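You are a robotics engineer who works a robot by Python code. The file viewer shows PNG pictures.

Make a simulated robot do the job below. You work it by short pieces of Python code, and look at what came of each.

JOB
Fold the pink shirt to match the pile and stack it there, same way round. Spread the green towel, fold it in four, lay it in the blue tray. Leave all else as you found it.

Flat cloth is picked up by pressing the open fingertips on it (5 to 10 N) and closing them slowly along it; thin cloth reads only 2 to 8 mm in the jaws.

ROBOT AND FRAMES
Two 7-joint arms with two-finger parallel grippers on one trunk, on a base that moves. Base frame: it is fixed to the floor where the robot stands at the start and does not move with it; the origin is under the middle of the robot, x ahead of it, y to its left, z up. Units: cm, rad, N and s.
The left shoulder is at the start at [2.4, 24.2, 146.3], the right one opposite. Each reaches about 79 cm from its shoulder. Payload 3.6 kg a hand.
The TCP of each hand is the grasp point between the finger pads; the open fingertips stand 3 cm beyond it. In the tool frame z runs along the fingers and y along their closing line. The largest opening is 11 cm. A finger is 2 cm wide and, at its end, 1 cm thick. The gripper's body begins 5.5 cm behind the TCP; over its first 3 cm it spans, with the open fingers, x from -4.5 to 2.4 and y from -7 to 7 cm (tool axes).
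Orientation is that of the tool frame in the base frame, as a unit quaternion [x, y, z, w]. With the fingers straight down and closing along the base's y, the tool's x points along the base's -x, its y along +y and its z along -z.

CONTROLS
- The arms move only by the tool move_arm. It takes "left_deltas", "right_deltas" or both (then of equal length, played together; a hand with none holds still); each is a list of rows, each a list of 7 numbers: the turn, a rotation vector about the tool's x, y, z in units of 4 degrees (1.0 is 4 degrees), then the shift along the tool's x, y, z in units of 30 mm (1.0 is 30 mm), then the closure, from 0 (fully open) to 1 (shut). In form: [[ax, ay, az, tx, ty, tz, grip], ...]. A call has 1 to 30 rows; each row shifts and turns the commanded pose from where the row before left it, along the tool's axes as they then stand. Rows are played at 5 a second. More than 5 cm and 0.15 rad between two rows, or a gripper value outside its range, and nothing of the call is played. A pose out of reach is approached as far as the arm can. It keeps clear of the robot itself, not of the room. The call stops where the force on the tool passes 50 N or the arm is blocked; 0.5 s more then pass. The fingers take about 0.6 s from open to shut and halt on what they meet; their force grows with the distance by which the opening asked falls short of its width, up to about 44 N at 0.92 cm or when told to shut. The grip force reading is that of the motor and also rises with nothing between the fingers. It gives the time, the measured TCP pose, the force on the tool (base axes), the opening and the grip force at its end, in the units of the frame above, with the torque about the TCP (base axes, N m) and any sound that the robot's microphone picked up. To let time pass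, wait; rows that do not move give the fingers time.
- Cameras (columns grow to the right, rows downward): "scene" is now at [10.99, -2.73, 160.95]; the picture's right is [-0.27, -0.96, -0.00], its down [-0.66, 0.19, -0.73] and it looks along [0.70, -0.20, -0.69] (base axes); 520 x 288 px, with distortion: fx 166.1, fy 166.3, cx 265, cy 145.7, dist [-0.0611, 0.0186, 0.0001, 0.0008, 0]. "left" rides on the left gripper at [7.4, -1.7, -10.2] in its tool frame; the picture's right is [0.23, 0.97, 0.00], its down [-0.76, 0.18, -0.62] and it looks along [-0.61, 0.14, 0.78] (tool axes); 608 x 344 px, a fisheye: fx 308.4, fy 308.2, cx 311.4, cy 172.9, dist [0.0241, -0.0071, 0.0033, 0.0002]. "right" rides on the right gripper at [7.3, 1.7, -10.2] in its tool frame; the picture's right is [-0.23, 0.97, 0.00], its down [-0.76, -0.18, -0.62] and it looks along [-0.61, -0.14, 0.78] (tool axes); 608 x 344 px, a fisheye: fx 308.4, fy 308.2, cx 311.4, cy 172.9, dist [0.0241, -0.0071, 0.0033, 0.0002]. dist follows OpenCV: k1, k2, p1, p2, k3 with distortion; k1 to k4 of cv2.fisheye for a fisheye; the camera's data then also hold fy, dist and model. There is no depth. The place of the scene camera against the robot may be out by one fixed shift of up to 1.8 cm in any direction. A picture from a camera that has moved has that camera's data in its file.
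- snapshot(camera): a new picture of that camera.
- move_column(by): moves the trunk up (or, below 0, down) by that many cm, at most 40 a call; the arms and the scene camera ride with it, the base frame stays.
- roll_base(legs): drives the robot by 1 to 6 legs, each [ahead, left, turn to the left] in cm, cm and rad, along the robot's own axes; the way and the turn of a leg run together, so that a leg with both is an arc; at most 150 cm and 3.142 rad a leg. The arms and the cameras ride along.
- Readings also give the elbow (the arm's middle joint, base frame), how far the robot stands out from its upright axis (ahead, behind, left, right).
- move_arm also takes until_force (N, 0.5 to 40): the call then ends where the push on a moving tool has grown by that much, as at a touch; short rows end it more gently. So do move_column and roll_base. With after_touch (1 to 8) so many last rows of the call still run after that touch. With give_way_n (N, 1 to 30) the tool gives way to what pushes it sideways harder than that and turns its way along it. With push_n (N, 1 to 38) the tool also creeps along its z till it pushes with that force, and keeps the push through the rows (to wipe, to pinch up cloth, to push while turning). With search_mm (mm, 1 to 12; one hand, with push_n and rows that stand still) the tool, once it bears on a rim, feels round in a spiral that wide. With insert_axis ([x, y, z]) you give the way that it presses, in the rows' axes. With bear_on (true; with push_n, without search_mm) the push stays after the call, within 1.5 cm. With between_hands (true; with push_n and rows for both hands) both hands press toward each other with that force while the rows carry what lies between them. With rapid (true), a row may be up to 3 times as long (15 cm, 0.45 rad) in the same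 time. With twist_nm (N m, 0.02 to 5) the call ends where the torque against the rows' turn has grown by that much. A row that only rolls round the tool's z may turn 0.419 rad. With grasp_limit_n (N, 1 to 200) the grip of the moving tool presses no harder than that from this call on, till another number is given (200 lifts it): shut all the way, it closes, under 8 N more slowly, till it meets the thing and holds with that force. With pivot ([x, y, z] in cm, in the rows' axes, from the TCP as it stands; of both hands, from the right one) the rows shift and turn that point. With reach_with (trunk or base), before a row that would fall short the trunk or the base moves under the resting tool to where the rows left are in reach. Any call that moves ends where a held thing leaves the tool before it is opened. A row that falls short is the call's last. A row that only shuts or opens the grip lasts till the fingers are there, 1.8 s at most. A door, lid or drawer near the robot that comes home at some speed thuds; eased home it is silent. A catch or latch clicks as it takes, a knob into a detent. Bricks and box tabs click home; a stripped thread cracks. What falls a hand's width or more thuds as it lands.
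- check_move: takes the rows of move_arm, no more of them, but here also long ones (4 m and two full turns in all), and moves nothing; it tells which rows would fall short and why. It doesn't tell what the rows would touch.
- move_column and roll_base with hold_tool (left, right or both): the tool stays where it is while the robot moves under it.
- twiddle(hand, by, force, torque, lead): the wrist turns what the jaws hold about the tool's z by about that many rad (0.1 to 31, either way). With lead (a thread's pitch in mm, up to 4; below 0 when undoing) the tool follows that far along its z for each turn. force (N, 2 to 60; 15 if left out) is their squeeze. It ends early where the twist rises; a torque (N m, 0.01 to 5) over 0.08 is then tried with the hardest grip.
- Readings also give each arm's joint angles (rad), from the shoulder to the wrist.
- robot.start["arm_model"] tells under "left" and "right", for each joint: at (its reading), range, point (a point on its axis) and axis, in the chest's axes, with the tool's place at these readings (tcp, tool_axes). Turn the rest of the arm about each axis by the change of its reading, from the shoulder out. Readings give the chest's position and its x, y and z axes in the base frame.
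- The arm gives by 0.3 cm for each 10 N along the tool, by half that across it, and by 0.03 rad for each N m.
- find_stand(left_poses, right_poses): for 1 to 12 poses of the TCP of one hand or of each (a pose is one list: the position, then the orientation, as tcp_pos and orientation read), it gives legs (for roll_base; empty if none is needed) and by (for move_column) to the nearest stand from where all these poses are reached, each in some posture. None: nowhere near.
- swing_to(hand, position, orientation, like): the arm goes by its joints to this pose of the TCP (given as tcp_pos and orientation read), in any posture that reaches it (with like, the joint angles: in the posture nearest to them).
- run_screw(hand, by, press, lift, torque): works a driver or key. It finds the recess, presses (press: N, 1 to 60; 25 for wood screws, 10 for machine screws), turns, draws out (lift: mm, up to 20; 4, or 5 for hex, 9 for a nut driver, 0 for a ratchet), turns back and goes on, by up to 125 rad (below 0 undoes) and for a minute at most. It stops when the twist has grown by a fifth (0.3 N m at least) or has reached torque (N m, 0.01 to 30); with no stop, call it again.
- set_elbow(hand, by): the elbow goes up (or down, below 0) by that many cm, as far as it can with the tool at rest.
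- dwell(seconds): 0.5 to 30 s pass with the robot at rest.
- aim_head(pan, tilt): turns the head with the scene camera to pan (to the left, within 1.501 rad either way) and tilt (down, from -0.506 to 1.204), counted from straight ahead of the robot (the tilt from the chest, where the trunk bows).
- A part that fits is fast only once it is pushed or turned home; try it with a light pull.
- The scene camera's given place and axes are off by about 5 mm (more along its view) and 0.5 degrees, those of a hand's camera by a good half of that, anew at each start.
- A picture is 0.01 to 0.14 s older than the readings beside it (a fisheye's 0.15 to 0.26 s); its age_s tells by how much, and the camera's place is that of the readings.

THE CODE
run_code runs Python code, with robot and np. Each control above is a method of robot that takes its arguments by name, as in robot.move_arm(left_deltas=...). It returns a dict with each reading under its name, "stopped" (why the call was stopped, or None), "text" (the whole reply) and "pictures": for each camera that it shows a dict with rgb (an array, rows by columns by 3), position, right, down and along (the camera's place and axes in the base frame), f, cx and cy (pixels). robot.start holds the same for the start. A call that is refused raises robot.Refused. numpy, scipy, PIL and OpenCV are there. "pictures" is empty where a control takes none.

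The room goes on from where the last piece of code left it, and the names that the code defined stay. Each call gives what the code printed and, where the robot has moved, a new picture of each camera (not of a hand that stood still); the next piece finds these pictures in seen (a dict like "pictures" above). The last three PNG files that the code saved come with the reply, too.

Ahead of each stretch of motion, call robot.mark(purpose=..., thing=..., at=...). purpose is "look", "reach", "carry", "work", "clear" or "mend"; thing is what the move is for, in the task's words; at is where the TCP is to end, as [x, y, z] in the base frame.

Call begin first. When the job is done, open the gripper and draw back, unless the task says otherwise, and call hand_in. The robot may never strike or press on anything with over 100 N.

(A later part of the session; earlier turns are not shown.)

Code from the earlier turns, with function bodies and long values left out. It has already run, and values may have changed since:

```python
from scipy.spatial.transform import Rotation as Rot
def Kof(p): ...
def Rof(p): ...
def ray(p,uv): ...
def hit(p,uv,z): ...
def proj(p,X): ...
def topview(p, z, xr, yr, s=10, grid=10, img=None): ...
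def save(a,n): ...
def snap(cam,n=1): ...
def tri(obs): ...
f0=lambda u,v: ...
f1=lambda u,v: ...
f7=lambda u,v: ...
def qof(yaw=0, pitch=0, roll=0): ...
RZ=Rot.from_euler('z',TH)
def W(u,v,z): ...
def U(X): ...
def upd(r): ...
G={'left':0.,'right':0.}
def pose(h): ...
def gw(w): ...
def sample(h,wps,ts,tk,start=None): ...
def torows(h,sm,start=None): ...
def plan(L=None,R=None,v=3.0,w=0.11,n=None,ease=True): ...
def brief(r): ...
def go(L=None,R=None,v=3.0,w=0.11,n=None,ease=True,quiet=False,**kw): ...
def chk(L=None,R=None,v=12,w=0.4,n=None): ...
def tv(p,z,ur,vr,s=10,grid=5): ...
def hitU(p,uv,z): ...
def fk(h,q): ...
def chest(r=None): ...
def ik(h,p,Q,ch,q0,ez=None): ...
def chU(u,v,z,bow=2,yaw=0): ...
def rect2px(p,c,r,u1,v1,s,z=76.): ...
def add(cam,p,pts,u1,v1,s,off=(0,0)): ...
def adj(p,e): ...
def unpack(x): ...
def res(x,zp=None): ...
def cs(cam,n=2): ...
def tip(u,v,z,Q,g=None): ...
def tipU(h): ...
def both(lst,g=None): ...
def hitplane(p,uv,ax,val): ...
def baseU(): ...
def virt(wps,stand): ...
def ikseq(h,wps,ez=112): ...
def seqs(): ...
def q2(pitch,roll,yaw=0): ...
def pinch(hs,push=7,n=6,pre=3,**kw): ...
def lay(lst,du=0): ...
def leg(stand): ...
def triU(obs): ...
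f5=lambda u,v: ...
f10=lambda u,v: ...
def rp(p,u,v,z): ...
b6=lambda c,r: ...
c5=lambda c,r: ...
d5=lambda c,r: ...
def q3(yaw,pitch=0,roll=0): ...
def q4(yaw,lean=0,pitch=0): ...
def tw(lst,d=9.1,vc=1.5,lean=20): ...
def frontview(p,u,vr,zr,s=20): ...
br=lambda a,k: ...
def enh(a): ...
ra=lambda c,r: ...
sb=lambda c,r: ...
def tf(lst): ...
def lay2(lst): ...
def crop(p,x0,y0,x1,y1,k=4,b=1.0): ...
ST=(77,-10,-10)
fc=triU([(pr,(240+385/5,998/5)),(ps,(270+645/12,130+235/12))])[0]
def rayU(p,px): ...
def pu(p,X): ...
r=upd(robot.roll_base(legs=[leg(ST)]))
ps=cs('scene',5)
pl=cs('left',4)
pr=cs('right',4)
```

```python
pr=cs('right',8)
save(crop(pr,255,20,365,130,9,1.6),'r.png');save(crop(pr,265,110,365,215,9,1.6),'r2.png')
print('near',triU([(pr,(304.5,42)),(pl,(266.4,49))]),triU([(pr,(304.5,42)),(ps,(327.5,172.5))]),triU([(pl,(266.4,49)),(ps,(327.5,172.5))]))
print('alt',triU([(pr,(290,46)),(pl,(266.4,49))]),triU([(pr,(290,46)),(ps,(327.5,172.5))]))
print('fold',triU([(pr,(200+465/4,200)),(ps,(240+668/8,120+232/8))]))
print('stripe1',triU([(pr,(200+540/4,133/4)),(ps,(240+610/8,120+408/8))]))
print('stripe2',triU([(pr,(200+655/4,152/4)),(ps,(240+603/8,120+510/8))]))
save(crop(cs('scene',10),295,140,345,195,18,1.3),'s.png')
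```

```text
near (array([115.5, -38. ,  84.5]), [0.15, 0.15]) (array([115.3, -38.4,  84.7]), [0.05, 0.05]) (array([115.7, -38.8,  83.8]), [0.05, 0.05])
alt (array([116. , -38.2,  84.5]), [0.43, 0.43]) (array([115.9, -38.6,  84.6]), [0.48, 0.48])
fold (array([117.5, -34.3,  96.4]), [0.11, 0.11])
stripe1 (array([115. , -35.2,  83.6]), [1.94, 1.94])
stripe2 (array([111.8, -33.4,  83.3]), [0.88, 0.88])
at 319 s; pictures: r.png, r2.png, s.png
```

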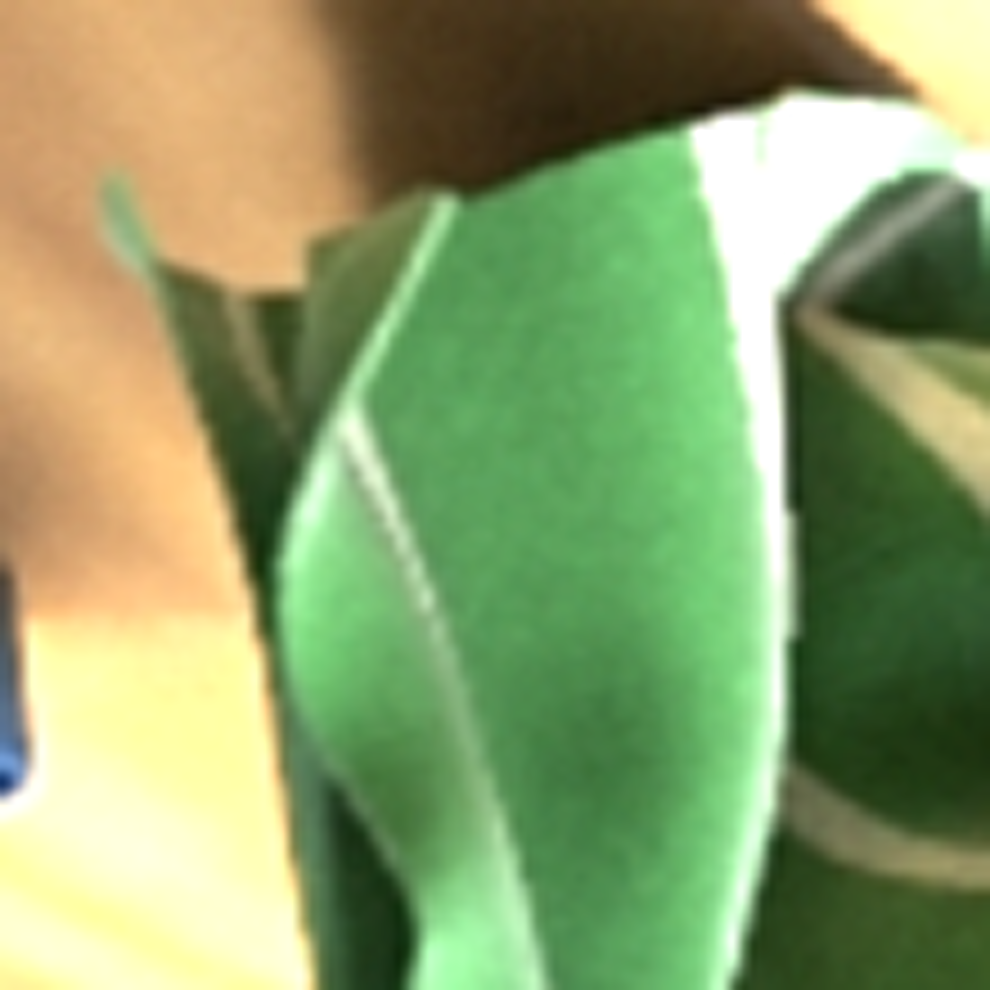

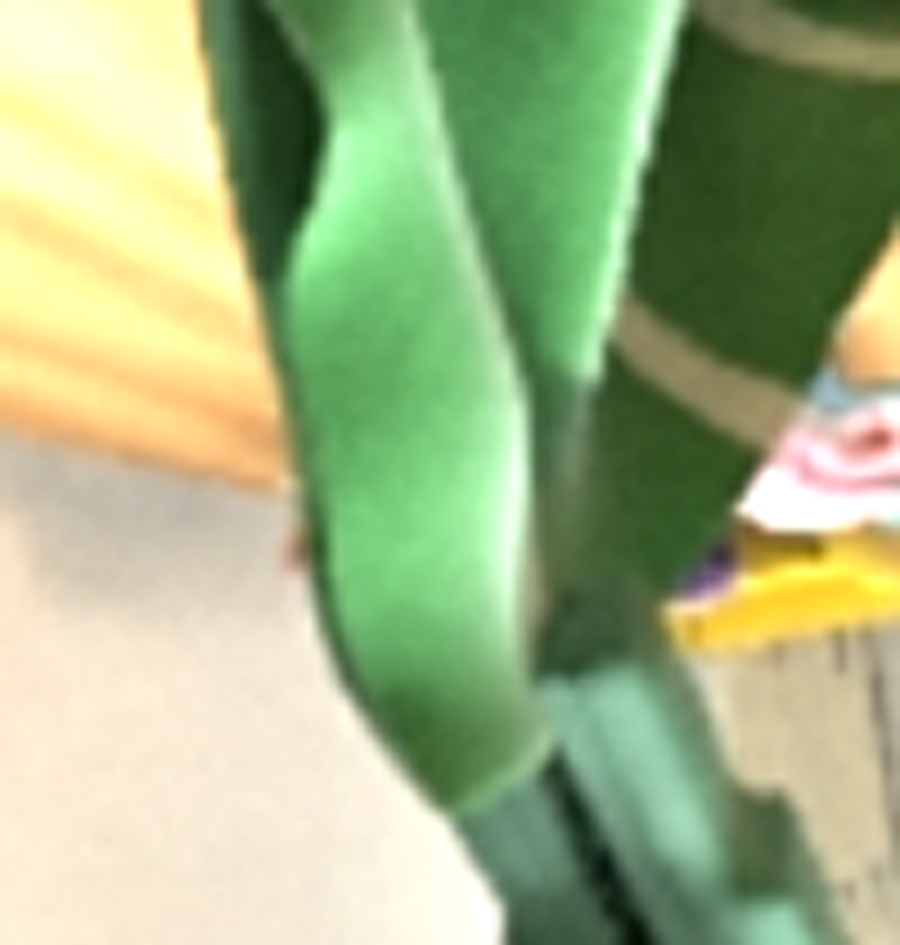

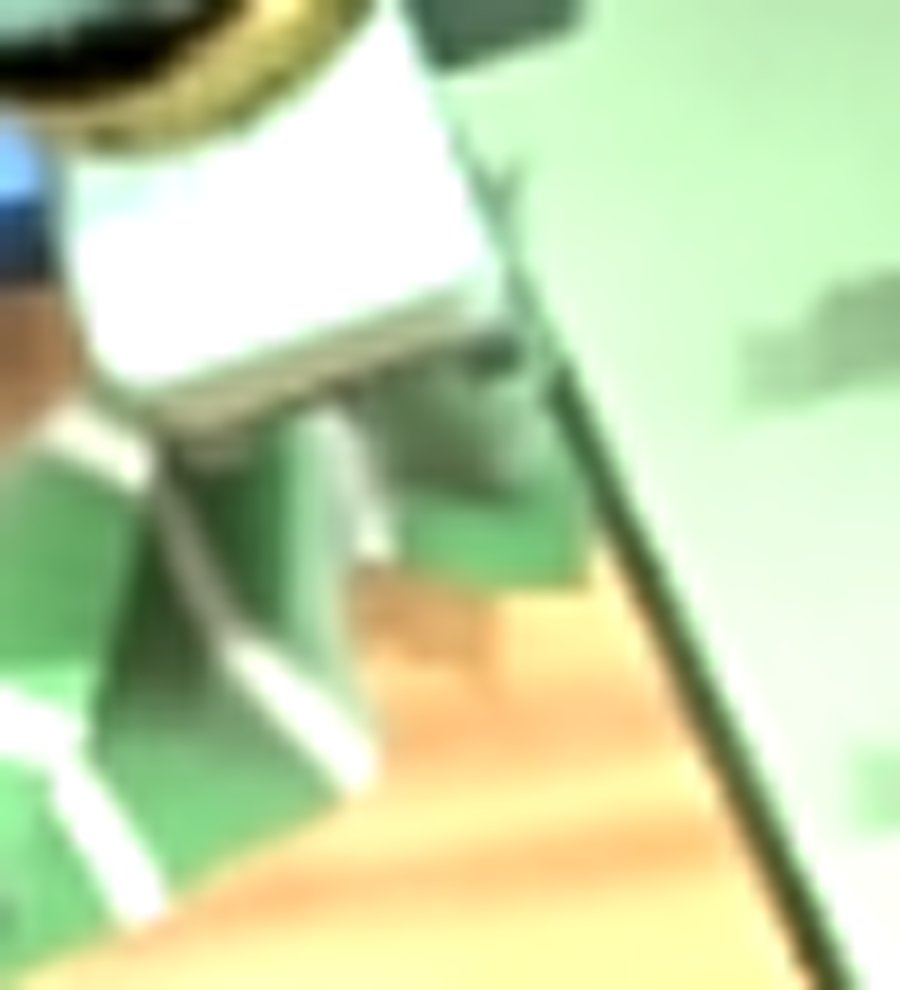

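```python
fc=np.array([117.5,-34.3,96.4])
for name,px in (('farcorner',(267.5,39.5)),('far stripe1',(280.5,53)),('near stripe1',(289,47)),('near stripe2',(334,33))):
    o,d=rayU(pr,px)
    for t in np.arange(21,32,1.5):
        X=o+d*t;print(name,X.round(1),'d',np.linalg.norm(X-fc).round(1),'dtip',np.linalg.norm(X-tipU('left')).round(1),pu(pl,X),pu(ps,X))
print('ns1',triU([(pr,(289,47)),(ps,(316,171))]),'ns2',triU([(pr,(334,33)),(ps,(315.3,183.5))]))
```

```text
farcorner [116.6 -42.3  86. ] d 13.1 dtip 13.5 [274.  96.] [338. 165.]
farcorner [117.1 -41.1  85.2] d 13.1 dtip 13.2 [281.  81.] [333. 166.]
farcorner [117.6 -40.   84.4] d 13.3 dtip 13.0 [288.  65.] [329. 167.]
farcorner [118.1 -38.8  83.6] d 13.6 dtip 13.0 [295.  50.] [325. 167.]
farcorner [118.5 -37.6  82.8] d 14.0 dtip 13.2 [303.  34.] [320. 168.]
farcorner [119.  -36.4  82. ] d 14.6 dtip 13.5 [311.  18.] [316. 168.]
farcorner [119.5 -35.3  81.2] d 15.4 dtip 14.0 [319.   2.] [312. 168.]
farcorner [120.  -34.1  80.4] d 16.2 dtip 14.7 [327. -14.] [308. 169.]
far stripe1 [116.1 -41.5  86.9] d 12.0 dtip 12.5 [269.  98.] [337. 166.]
far stripe1 [116.6 -40.3  86.2] d 11.9 dtip 12.0 [275.  83.] [333. 166.]
far stripe1 [117.  -39.1  85.4] d 12.0 dtip 11.7 [282.  67.] [328. 167.]
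far stripe1 [117.5 -37.9  84.7] d 12.3 dtip 11.7 [290.  51.] [324. 167.]
far stripe1 [117.9 -36.6  83.9] d 12.7 dtip 11.8 [298.  34.] [319. 168.]
far stripe1 [118.4 -35.4  83.2] d 13.3 dtip 12.1 [306.  17.] [315. 168.]
far stripe1 [118.8 -34.2  82.4] d 14.0 dtip 12.5 [314.  -0.] [311. 169.]
far stripe1 [119.3 -33.   81.7] d 14.9 dtip 13.2 [323. -18.] [307. 169.]
near stripe1 [115.5 -41.5  86.6] d 12.3 dtip 12.7 [261.  95.] [338. 168.]
near stripe1 [115.9 -40.3  85.9] d 12.2 dtip 12.3 [267.  80.] [333. 168.]
near stripe1 [116.3 -39.   85.1] d 12.3 dtip 12.0 [274.  63.] [328. 169.]
near stripe1 [116.7 -37.8  84.3] d 12.6 dtip 12.0 [280.  47.] [324. 170.]
near stripe1 [117.1 -36.6  83.6] d 13.0 dtip 12.1 [287.  30.] [320. 170.]
near stripe1 [117.5 -35.4  82.8] d 13.6 dtip 12.4 [295.  12.] [315. 171.]
near stripe1 [117.9 -34.1  82.1] d 14.4 dtip 12.9 [302.  -5.] [311. 172.]
near stripe1 [118.3 -32.9  81.3] d 15.2 dtip 13.5 [310. -23.] [307. 172.]
near stripe2 [112.5 -41.   86.3] d 13.1 dtip 13.5 [226.  87.] [340. 177.]
near stripe2 [112.6 -39.7  85.5] d 13.1 dtip 13.2 [228.  70.] [335. 178.]
near stripe2 [112.8 -38.5  84.7] d 13.2 dtip 13.0 [231.  53.] [331. 179.]
near stripe2 [113.  -37.2  83.9] d 13.6 dtip 13.0 [234.  35.] [326. 180.]
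near stripe2 [113.2 -35.9  83.1] d 14.0 dtip 13.2 [238.  17.] [322. 181.]
near stripe2 [113.4 -34.7  82.4] d 14.6 dtip 13.5 [241.  -2.] [317. 183.]
near stripe2 [113.6 -33.4  81.6] d 15.4 dtip 14.0 [246. -21.] [313. 184.]
near stripe2 [113.7 -32.1  80.8] d 16.2 dtip 14.6 [250. -40.] [309. 185.]
ns1 (array([117.4, -35.5,  82.9]), [0.0, 0.0]) ns2 (array([113.4, -34. ,  81.9]), [0.05, 0.05])
at 319 s; pictures: none, as the robot has not moved
```

```python
Qr=q4(78,62,0)
Rw=[tip(115.4,-42.5,88.3,q4(79,57,0),gw(7.5)),tip(116.9,-36.0,84.9,Qr,gw(7.0))]
t=chk(None,Rw)
if 'every row' in t:
    robot.mark(purpose='reach',thing='green towel',at=[float(x) for x in Rw[-1][0]])
    r=go(R=Rw,v=1.6,w=0.08)
    ps=cs('scene',5);pl=cs('left',4);pr=cs('right',4)
    save(crop(pl,180,0,420,140,5,1.3),'l.png');save(crop(pr,150,20,480,260,3,1.5),'r.png');save(crop(ps,290,135,370,200,12),'s.png')
```

```text
every row is in reach
t 321.3 stop None
 left uvz [117.58 -30.63  97.32] F [ 1.2 -0.9  0.3] w 0.22 g 29.0 elbow [109.   5. 102.] q [ 0.9  -0.05 -1.01  1.68  1.22 -1.86  0.39]
 right uvz [116.34 -38.58  86.26] F [ 0.3 -0.4  0.2] w 7.22 g 0.1 elbow [ 87. -60. 106.] q [ 0.68  0.94 -1.02  1.48  2.56 -1.15 -1.36]
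 base [76.15, -16.15, -0.264] chest [ 81.1 -10.7 122.8] out [49.0, 32.0, 30.0, 55.0]
 right joints allow a turn about the tool's z of: [4.538, -2.618]
  err right [-0.01  0.01 -0.05] 0.2
at 321 s; pictures: scene, right, l.png, r.png, s.png
```

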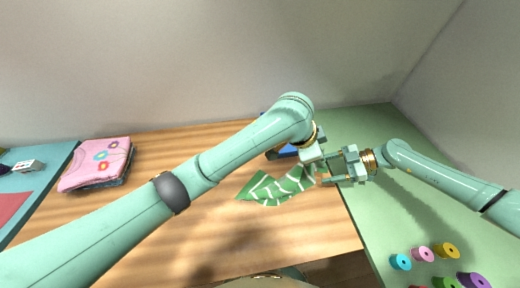

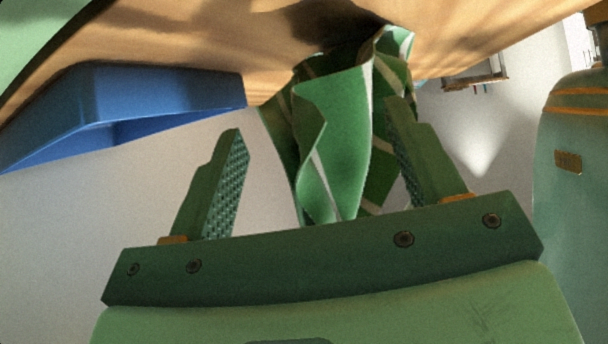

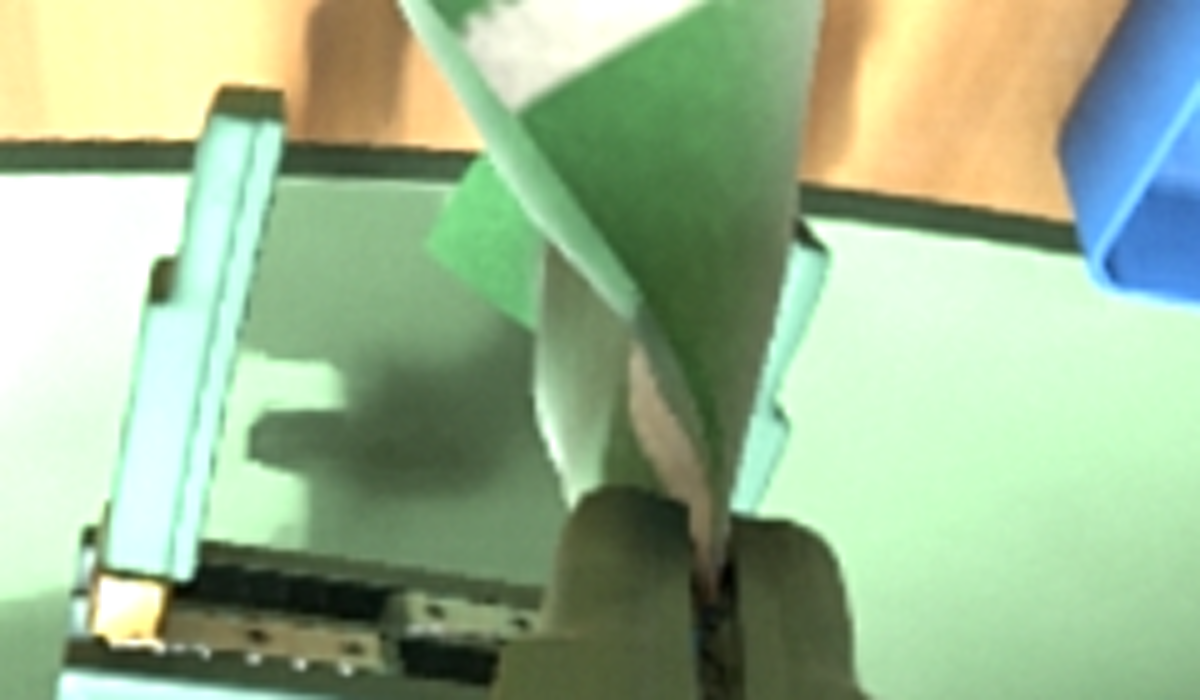

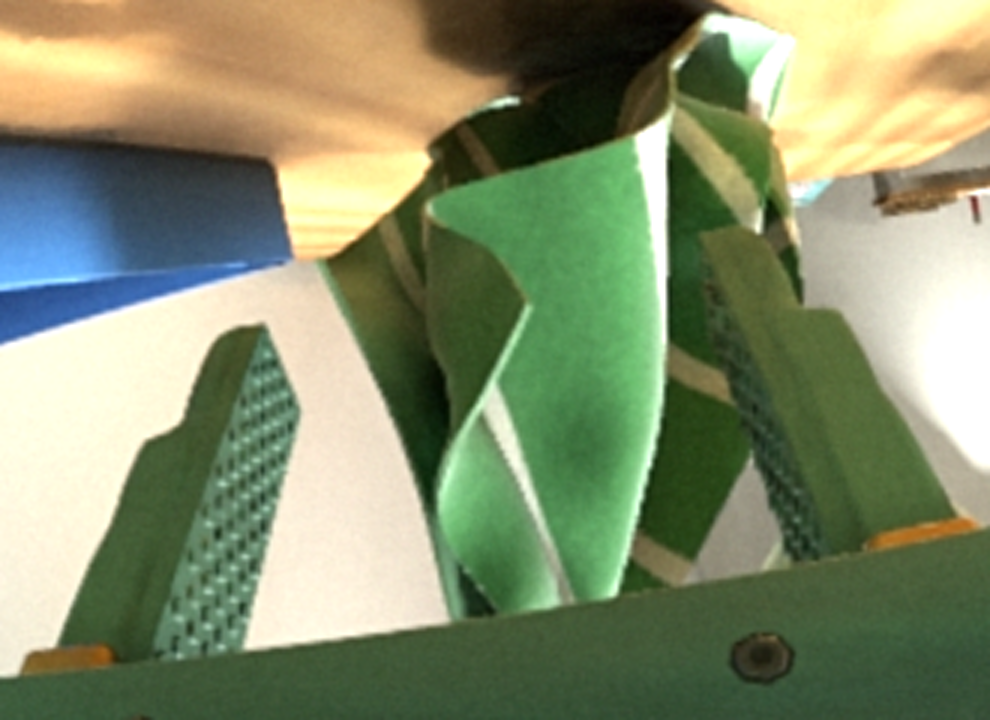

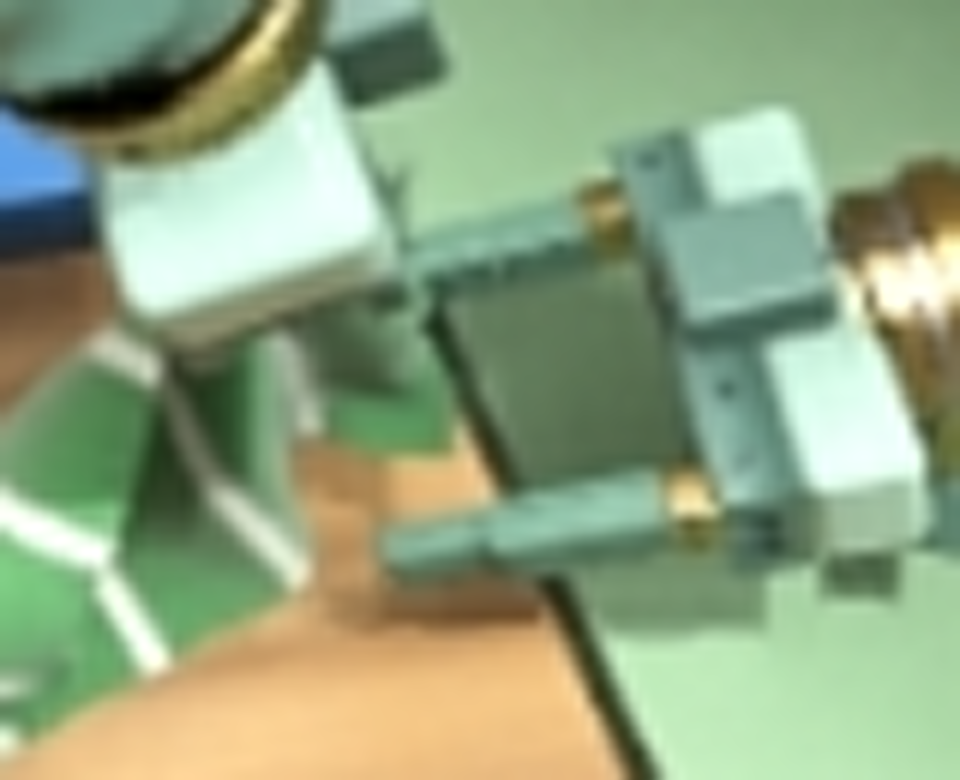

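```python
def totool(h,X):
    p,Q=pose(h);return Q.inv().apply(W(*X)-p)
def meet(A,B,p,px):
    A=np.array(A);B=np.array(B);ts=np.linspace(0,1,200);Xs=A+(B-A)*ts[:,None]
    uv=proj(p,RZ.apply(Xs));e=np.linalg.norm(uv-np.array(px),axis=1);i=e.argmin();return Xs[i].round(1),e[i].round(1)
Xf,e=meet([116.6,-42.3,86.],[120,-34.1,80.4],pr,(256.7,107.3));print(Xf,e,totool('right',Xf).round(1))
Xs,e=meet([116.1,-41.5,86.9],[119.3,-33,81.7],pr,(150+385/3,20+218/3));print(Xs,e,totool('right',Xs).round(1))
Xn,e=triU([(pr,(150+530/3,20+305/3)),(pl,(180+427/5,245/5))]);print(Xn,e,totool('right',Xn).round(1))
print(totool('right',[117.4,-35.5,82.9]).round(1),totool('right',[113.4,-34,81.9]).round(1),totool('right',fc).round(1))
```

```text
[118.1 -38.7  83.6] 0.3 [ 2.2 -1.7  1.5]
[118.7 -34.6  82.7] 1.2 [ 1.1 -1.5  5.5]
[115.4 -37.6  84.8] [0.09, 0.09] [0.9 1.1 1.4]
[ 1.4 -0.4  4.4] [2.  3.8 5.5] [-11.   -0.3  -0.9]
at 321 s; pictures: none, as the robot has not moved
```

```python
robot.mark(purpose='work',thing='green towel',at=[float(x) for x in pose('right')[0]])
g0=G['right']
rows=[[0,0,0,0.0,-0.03,0.09,g0+0.05],[0,0,0,0,-0.03,0.09,g0+0.12]]+[[0,0,0,0,0,0,float(g)] for g in np.linspace(g0+0.2,1,7)]+[[0,0,0,0,0,0,1.]]
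r=upd(robot.move_arm(right_deltas=rows));G['right']=1.;brief(r)
ps=cs('scene',5);pl=cs('left',4);pr=cs('right',4)
save(crop(pl,180,0,420,140,5,1.3),'l.png');save(crop(pr,220,20,420,230,5,1.8),'r.png');save(crop(ps,290,135,370,200,12),'s.png')
```

```text
t 329.3 stop None
 left uvz [117.58 -30.63  97.32] F [ 1.  -1.1  0.3] w 0.22 g 28.9 elbow [109.   5. 102.] q [ 0.9  -0.05 -1.01  1.68  1.23 -1.86  0.39]
 right uvz [116.65 -38.21  86.04] F [ 0.5 -0.5  0.2] w 0.29 g 28.2 elbow [ 87. -60. 106.] q [ 0.71  0.93 -1.06  1.48  2.57 -1.13 -1.37]
 base [76.15, -16.14, -0.264] chest [ 81.2 -10.7 122.8] out [50.0, 32.0, 30.0, 55.0]
 right joints allow a turn about the tool's z of: [4.538, -2.618]
at 329 s; pictures: scene, right, l.png, r.png, s.png
```

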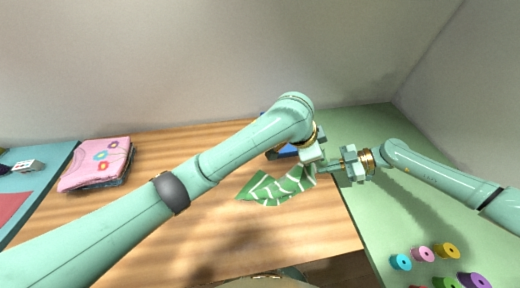

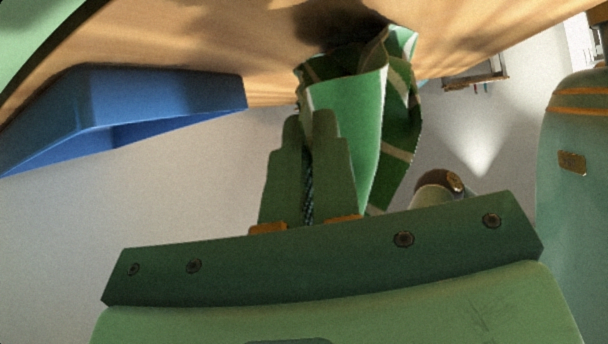

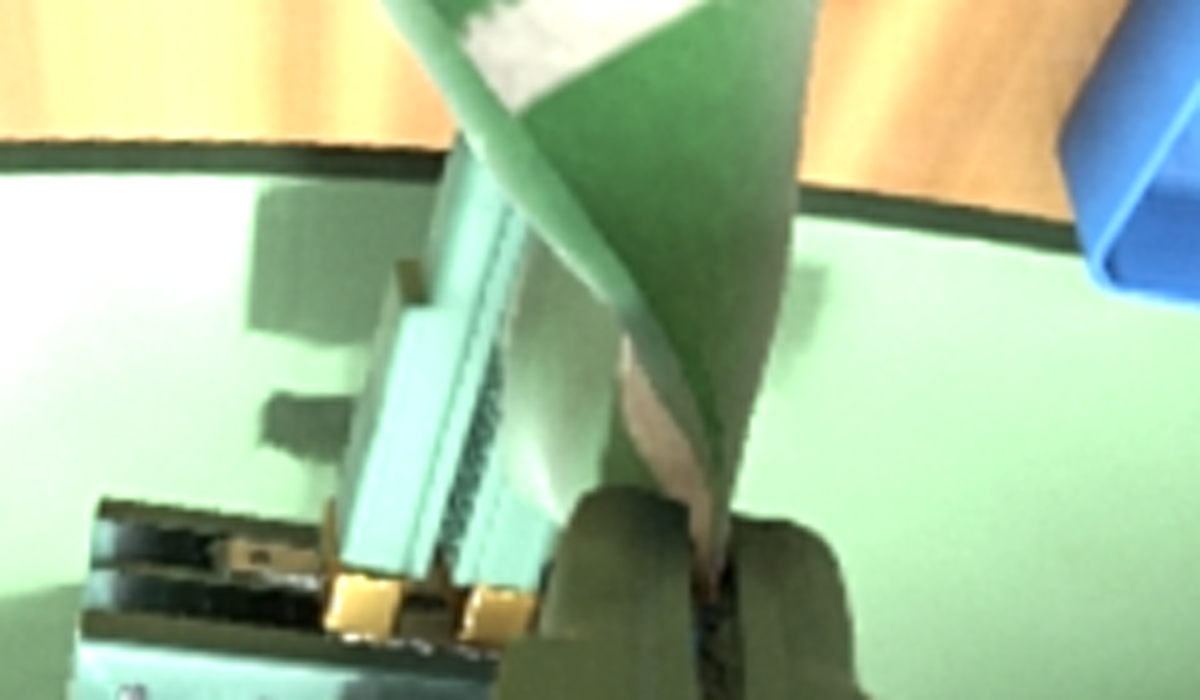

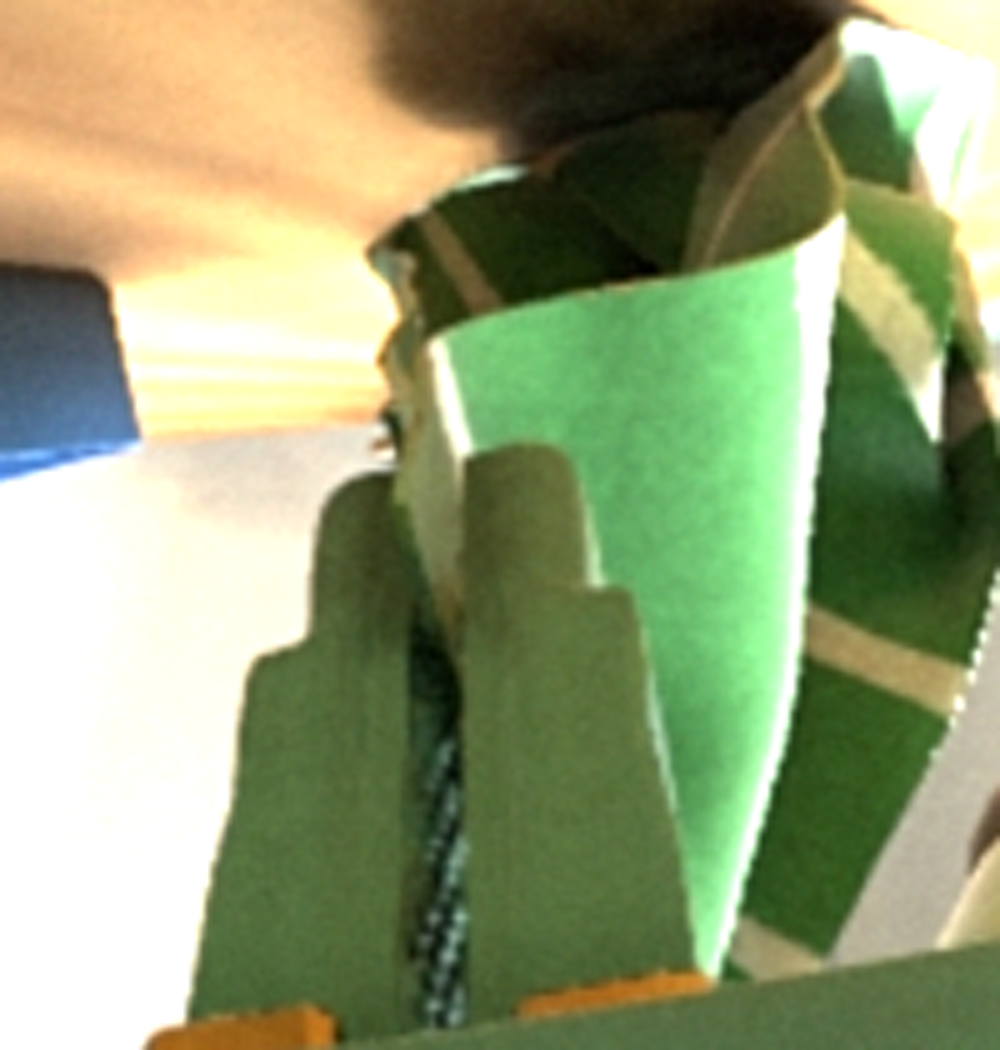

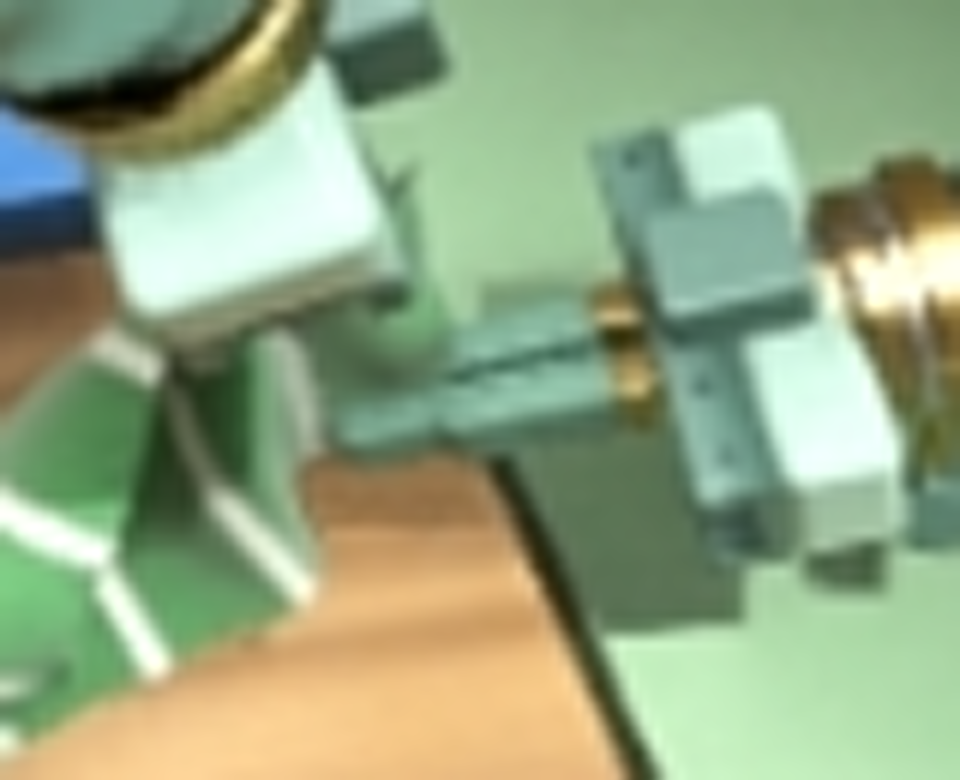

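```python
PL=np.array([[-1,0,3.],[1,0,3.],[-1,0,2.],[1,0,2.]]);PR=np.array([[-1,0,3.],[1,0,3.],[-1,0,1.],[1,0,1.]])
def pd(pl_,Ql_,pr_,Qr_):
    a=pl_+Ql_.apply(PL);b=pr_+Qr_.apply(PR);return np.linalg.norm(a[:,None]-b[None],axis=2)
D0=pd(*pose('left'),*pose('right'));print(D0.round(1))
def pair(mid,phi,lL,lR,pL,pR,yL=-90,yR=90,du=0,slack=0.15,g=1.0):
    """mid: middle of tips (u,v,z); phi: slope of the line from right tip up to left tip"""
    QL=q4(yL,lL,pL);QR=q4(yR,lR,pR);ph=np.radians(phi);pp=np.radians((pL+pR)/2)
    e=np.array([du,np.cos(ph),0])+np.sin(ph)*np.array([-np.sin(pp),0,np.cos(pp)]);e/=np.linalg.norm(e)
    for D in np.arange(12,5,-0.05):
        a=tip(*(np.array(mid)+e*D/2),QL,g);b=tip(*(np.array(mid)-e*D/2),QR,g)
        if (pd(a[0],QL,b[0],QR)-D0).max()<-slack: break
    return a,b,D
for phi,lL,lR in ((0,50,3),(0,45,5),(8,45,5),(5,50,0)):
    a,b,D=pair((120,-30.2,119),phi,lL,lR,35,35);print(phi,lL,lR,round(D,2),(pd(a[0],a[1],b[0],b[1])-D0).round(1).tolist())
print('fold corner in left tool',totool('left',fc).round(1))
a,b,D=pair((120,-30.2,119),0,50,3,35,35)
print('right corner',U(b[0]+b[1].apply([2.2,0,1.0])).round(1),'fold corner',U(a[0]+a[1].apply(totool('left',fc))).round(1))
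```

```text
[[10.  11.9  9.7 11.7]
 [ 9.6 11.6  9.7 11.7]
 [10.9 12.9 10.6 12.6]
 [10.6 12.6 10.7 12.7]]
0 50 3 9.35 [[-2.3, -2.2, -1.8, -1.8], [-0.6, -0.6, -0.2, -0.3], [-2.4, -2.3, -2.0, -2.0], [-0.8, -0.8, -0.6, -0.6]]
0 45 5 9.25 [[-2.4, -2.4, -1.8, -1.9], [-0.6, -0.7, -0.2, -0.3], [-2.6, -2.5, -2.2, -2.2], [-0.9, -0.9, -0.6, -0.7]]
8 45 5 9.65 [[-1.9, -1.9, -1.6, -1.6], [-0.3, -0.3, -0.2, -0.2], [-2.0, -2.0, -1.9, -1.9], [-0.5, -0.5, -0.5, -0.5]]
5 50 0 9.75 [[-1.8, -1.7, -1.6, -1.6], [-0.3, -0.3, -0.2, -0.2], [-1.8, -1.8, -1.8, -1.8], [-0.4, -0.4, -0.5, -0.5]]
fold corner in left tool [-2.7 -0.2  2.6]
right corner [118.9 -37.2 120.5] fold corner [118.4 -27.  120.8]
at 329 s; pictures: none, as the robot has not moved
```

```python
def boxpts(x,y,z,d=0.7):
    g=[np.linspace(a,b,max(2,int((b-a)/d)+2)) for a,b in (x,y,z)];P=np.stack(np.meshgrid(*g),-1).reshape(-1,3)
    m=(P[:,0]==x[0])|(P[:,0]==x[1])|(P[:,1]==y[0])|(P[:,1]==y[1])|(P[:,2]==z[0])|(P[:,2]==z[1]);return P[m]
def handpts(h,w=0.3):
    cy=-1.7 if h=='left' else 1.7
    P=[boxpts((-4.5,2.4),(-7,7),(-11,-5.5)),boxpts((-4,4),(-4,4),(-24,-11),1.2),boxpts((5,9.6),(cy-2.3,cy+2.3),(-13.5,-9))]
    for s in (-1,1):
        a=sorted((s*w/2,s*(w/2+1)));b=sorted((s*w/2,s*(w/2+1.7)))
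        P+=[boxpts((-1,1),a,(1.2,3),.4),boxpts((-1,1),b,(-5.5,1.2),.5)]
    return np.vstack(P)
def dbox(P,lo,hi): return np.linalg.norm(np.maximum(0,np.maximum(np.array(lo)-P,P-np.array(hi))),axis=1).min()
TR=(128,152,-40.2,-20.7)
from scipy.spatial import cKDTree
def clear(a,b=None,w=0.3):
    out={};PP={}
    for h,wp in (('left',a),('right',b)):
        if wp is None: continue
        P=RZ.inv().apply(wp[0]+wp[1].apply(handpts(h,w)));PP[h]=P;u0,u1,v0,v1=TR
        rim=min(dbox(P,(u0,v0,78),(u0+.5,v1,82)),dbox(P,(u1-.5,v0,78),(u1,v1,82)),dbox(P,(u0,v0,78),(u1,v0+.5,82)),dbox(P,(u0,v1-.5,78),(u1,v1,82)))
        out[h]=dict(table=round(P[:,2].min()-78,1),wall=round(153-P[:,0].max(),1),rim=round(rim,1))
    if len(PP)==2: out['hands']=round(cKDTree(PP['left']).query(PP['right'])[0].min(),1)
    return str(out).replace('np.float64','')
def qax(z,x):
    z=np.array(z,float);z/=np.linalg.norm(z);x=np.array(x,float);x-=z*(x@z);x/=np.linalg.norm(x)
    return RZ*Rot.from_matrix(np.c_[x,np.cross(z,x),z])
def pairQ(mid,QL,QR,e=(0,1,0),slack=0.15,g=1.0):
    e=np.array(e,float);e/=np.linalg.norm(e)
    for D in np.arange(13,5,-0.05):
        a=tip(*(np.array(mid)+e*D/2),QL,g);b=tip(*(np.array(mid)-e*D/2),QR,g)
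        if (pd(a[0],QL,b[0],QR)-D0).max()<-slack: break
    return a,b,D
S=[pair((118.3,-33.2,97),48,42,44,12,8,-97,82,0.04),pair((119.5,-31.8,107),20,54,20,18,18,-93,87),pair((121,-30.3,118),0,62,0,25,25)]
S2=[pair((131,-30.3,118),0,62,0,35,35),pair((131.5,-30.3,113.5),0,62,0,38,38),pair((147.5,-30.3,96.5),0,55,0,48,48),
    pairQ((140,-30.3,88.5),qax((0.2,-0.72,-0.62),(1,0.3,0)),q4(90,0,48)),pairQ((132.5,-30.3,80.9),qax((0.05,-0.6,-0.8),(1,0.15,0)),q4(90,0,45))]
for a,b,D in S+S2: print(round(D,1),U(a[0]+a[1].apply([0,0,3])).round(1),U(b[0]+b[1].apply([0,0,3])).round(1),clear(a,b))
print(clear(*S2[-1][:2],w=2))
chk([s[0] for s in S],[s[1] for s in S]);
chk([s[0] for s in S+S2],[s[1] for s in S+S2]);
```

```text
10.2 [117.8 -29.8 100.7] [118.8 -36.6  93.3] {'left': {'table': (21.9), 'wall': (28.4), 'rim': (20.4)}, 'right': {'table': (14.4), 'wall': (29.0), 'rim': (13.4)}, 'hands': (8.8)}
9.8 [119.  -27.2 108.6] [120.  -36.4 105.4] {'left': {'table': (28.9), 'wall': (27.9), 'rim': (27.3)}, 'right': {'table': (26.7), 'wall': (28.8), 'rim': (24.4)}, 'hands': (8.5)}
9.6 [121.  -25.5 118. ] [121.  -35.1 118. ] {'left': {'table': (35.7), 'wall': (26.4), 'rim': (34.7)}, 'right': {'table': (39.5), 'wall': (29.2), 'rim': (36.4)}, 'hands': (8.1)}
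9.6 [131.  -25.5 118. ] [131.  -35.1 118. ] {'left': {'table': (35.4), 'wall': (17.3), 'rim': (33.0)}, 'right': {'table': (39.3), 'wall': (21.1), 'rim': (35.4)}, 'hands': (8.1)}
9.6 [131.5 -25.5 113.5] [131.5 -35.1 113.5] {'left': {'table': (30.8), 'wall': (17.1), 'rim': (28.7)}, 'right': {'table': (34.8), 'wall': (20.6), 'rim': (30.9)}, 'hands': (8.1)}
9.5 [147.5 -25.5  96.5] [147.5 -35.1  96.5] {'left': {'table': (14.9), 'wall': (3.0), 'rim': (11.8)}, 'right': {'table': (17.6), 'wall': (4.7), 'rim': (14.1)}, 'hands': (8.0)}
9.8 [140.  -25.4  88.5] [140.  -35.2  88.5] {'left': {'table': (9.6), 'wall': (6.1), 'rim': (6.4)}, 'right': {'table': (9.6), 'wall': (12.2), 'rim': (6.6)}, 'hands': (6.1)}
10.0 [132.5 -25.3  80.9] [132.5 -35.3  80.9] {'left': {'table': (2.2), 'wall': (11.5), 'rim': (0.7)}, 'right': {'table': (2.1), 'wall': (19.7), 'rim': (0.2)}, 'hands': (4.5)}
{'left': {'table': (1.7), 'wall': (11.5), 'rim': (0.0)}, 'right': {'table': (1.5), 'wall': (19.1), 'rim': (0.0)}, 'hands': (4.5)}
Traceback (most recent call last):
  File "code95", line 37, in <module>
    chk([s[0] for s in S],[s[1] for s in S]);
    ~~~^^^^^^^^^^^^^^^^^^^^^^^^^^^^^^^^^^^^^
  File "code7", line 63, in chk
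    d,_=plan(L,R,v,w,n,False); t=robot.check_move(**d)['text']; print(t); return t
        ~~~~^^^^^^^^^^^^^^^^^
  File "code7", line 32, in plan
    p,Q=pose(h)
        ~~~~^^^
  File "code7", line 14, in pose
    r=S['last']; return np.array(r[h+'_tcp_pos'],float),Rot.from_quat(r[h+'_orientation'])
      ~^^^^^^^^
TypeError: list indices must be integers or slices, not str
at 329 s; pictures: none, as the robot has not moved
```

```python
S1=S;S={'last':r}
print(tipU('left'),tipU('right'),baseU())
chk([s[0] for s in S1],[s[1] for s in S1]);
chk([s[0] for s in S1+S2],[s[1] for s in S1+S2]);
```

```text
[118.03196157 -32.12349464  94.75594893] [117.18898683 -35.62254117  84.62658652] (np.float64(77.21612444096297), np.float64(-9.848463144964386), np.float64(-10.427831871380983))
every row is in reach
every row is in reach
at 329 s; pictures: scene
```

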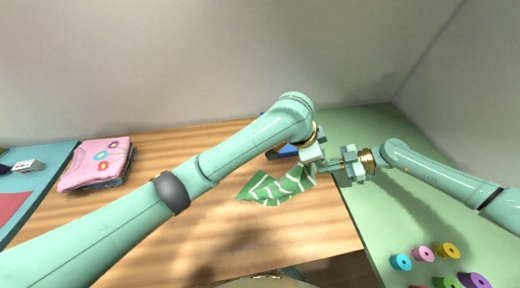

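```python
m0=(tipU('left')+tipU('right'))/2
keys=np.array([[*m0,71,30,62,10,0,-100,78,0.05],[118.3,-33.2,97,48,42,44,12,8,-97,82,0.04],[119.5,-31.8,107,20,54,20,18,18,-93,87,0],[121,-30.3,118,0,62,0,25,25,-90,90,0]])
from scipy.interpolate import PchipInterpolator
f=PchipInterpolator([0,1,2,3],keys)
seq=[pair(tuple(k[:3]),*k[3:10],du=k[10]) for k in f(np.linspace(0,3,10)[1:])]
Lw=[s[0] for s in seq];Rw=[s[1] for s in seq]
d,sms=plan(Lw,Rw,2.2,0.09)
print(len(sms['left']),[round(float((pd(a[0],a[1],b[0],b[1])-D0).max()),2) for a,b in zip(sms['left'],sms['right'])])
if 'every row' in chk(Lw,Rw):
    robot.mark(purpose='work',thing='green towel',at=[float(x) for x in Rw[-1][0]])
    r=go(Lw,Rw,v=2.2,w=0.09)
    ps=cs('scene',5);pl=cs('left',3);pr=cs('right',3)
    save(crop(ps,200,40,400,240,5),'s.png');save(br(pl['rgb'],1.3),'l.png');save(br(pr['rgb'],1.5),'r.png')
```

```text
19 [-0.04, -0.12, -0.17, -0.15, -0.17, -0.17, -0.17, -0.17, -0.17, -0.17, -0.16, -0.16, -0.17, -0.18, -0.17, -0.17, -0.17, -0.18, -0.19]
every row is in reach
t 333.6 stop None
 left uvz [120.41 -22.84 119.33] F [ 1.9 -2.3  0.4] w 0.22 g 29.0 elbow [113.  11. 105.] q [ 1.    0.16 -0.6   2.09  1.47 -1.68  0.13]
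 right uvz [119.53 -35.08 120.75] F [ 0.5  0.3 -0.7] w 0.29 g 27.6 elbow [ 97. -59. 129.] q [ 1.95  0.8  -1.36  2.06  2.2  -2.01  0.17]
 base [76.15, -16.14, -0.264] chest [ 81.2 -10.7 122.8] out [49.0, 32.0, 34.0, 51.0]
 left joints allow a turn about the tool's z of: [3.142, -2.793] | right joints allow a turn about the tool's z of: [3.491, -3.665]
  err left [0.   0.01 0.05] 0.3
  err right [-0.2   0.02  0.03] 0.3
at 335 s; pictures: scene, right, left, s.png, l.png, r.png
```

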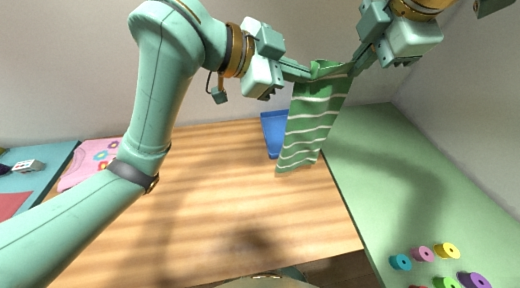

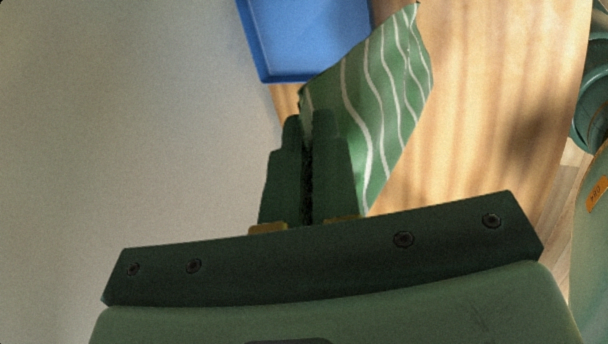

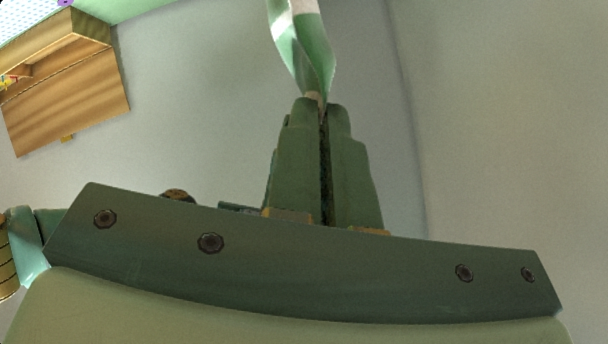

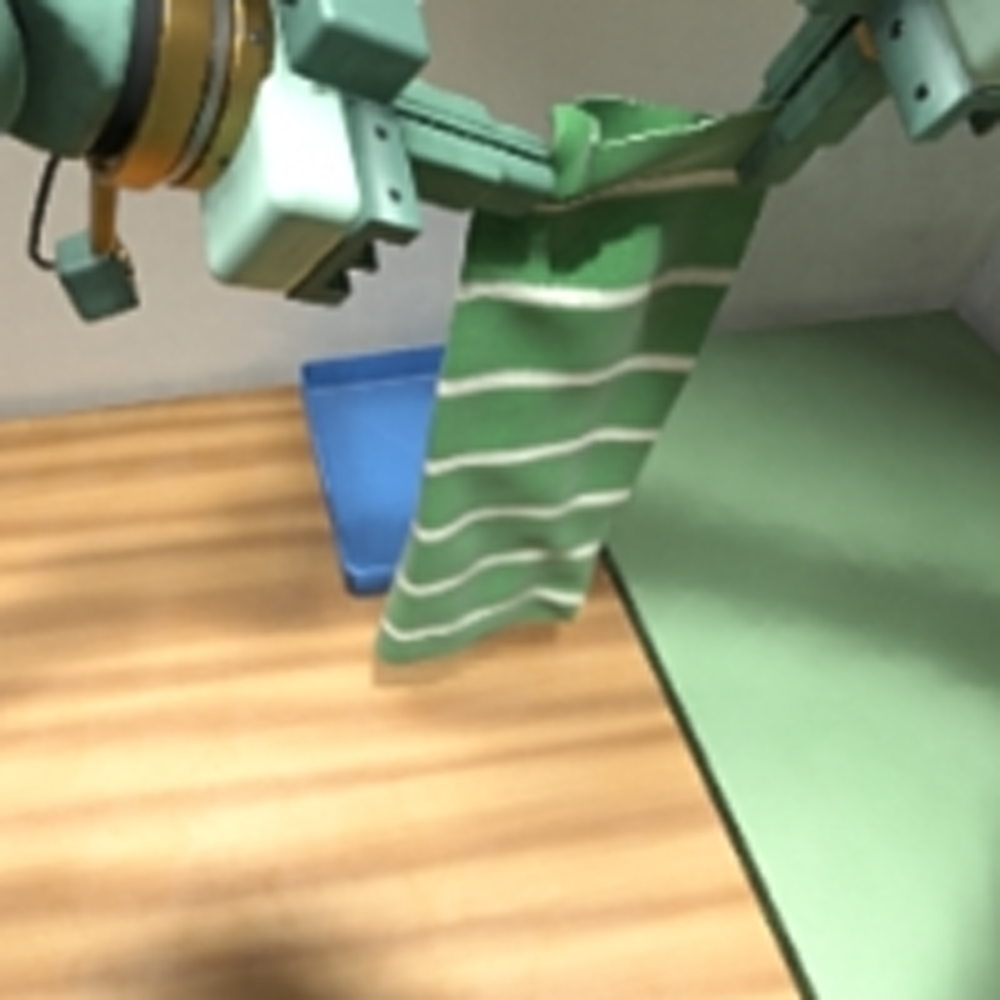

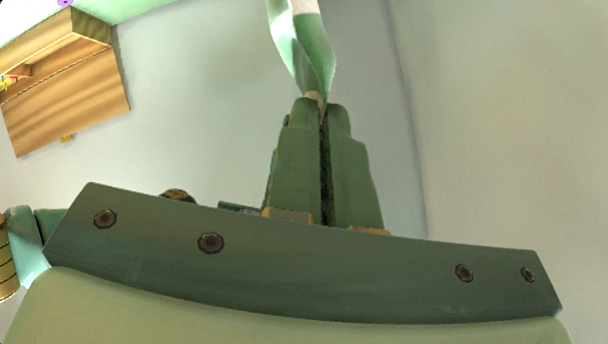

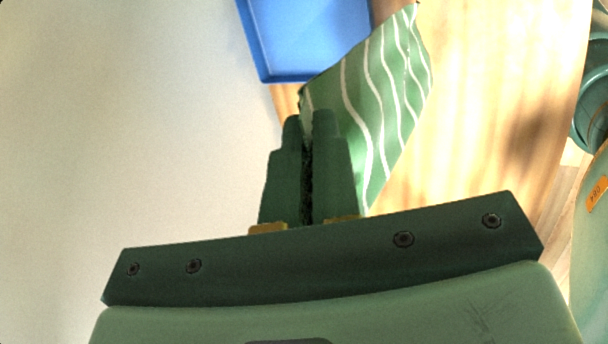

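```python
pr=cs('right',6)
print('fold bottom',triU([(ps,(275.6,172.4)),(pr,(432,85))]))
print('free bottom',triU([(ps,(315.4,164)),(pr,(417,2))]))
save(crop(pr,280,0,460,180,6,1.6),'r.png')
save(frontview(ps,120.5,(-45,-15),(76,124),18),'s.png')
save(np.hstack([tv(pr,82,(120,158),(-46,-14),20,5),tv(ps,82,(120,158),(-46,-14),20,5)]),'t.png')
```

```text
fold bottom (array([118.5, -21.4,  83.9]), [0.53, 0.53])
free bottom (array([119.2, -35.3,  85. ]), [0.13, 0.13])
at 335 s; pictures: r.png, s.png, t.png
```

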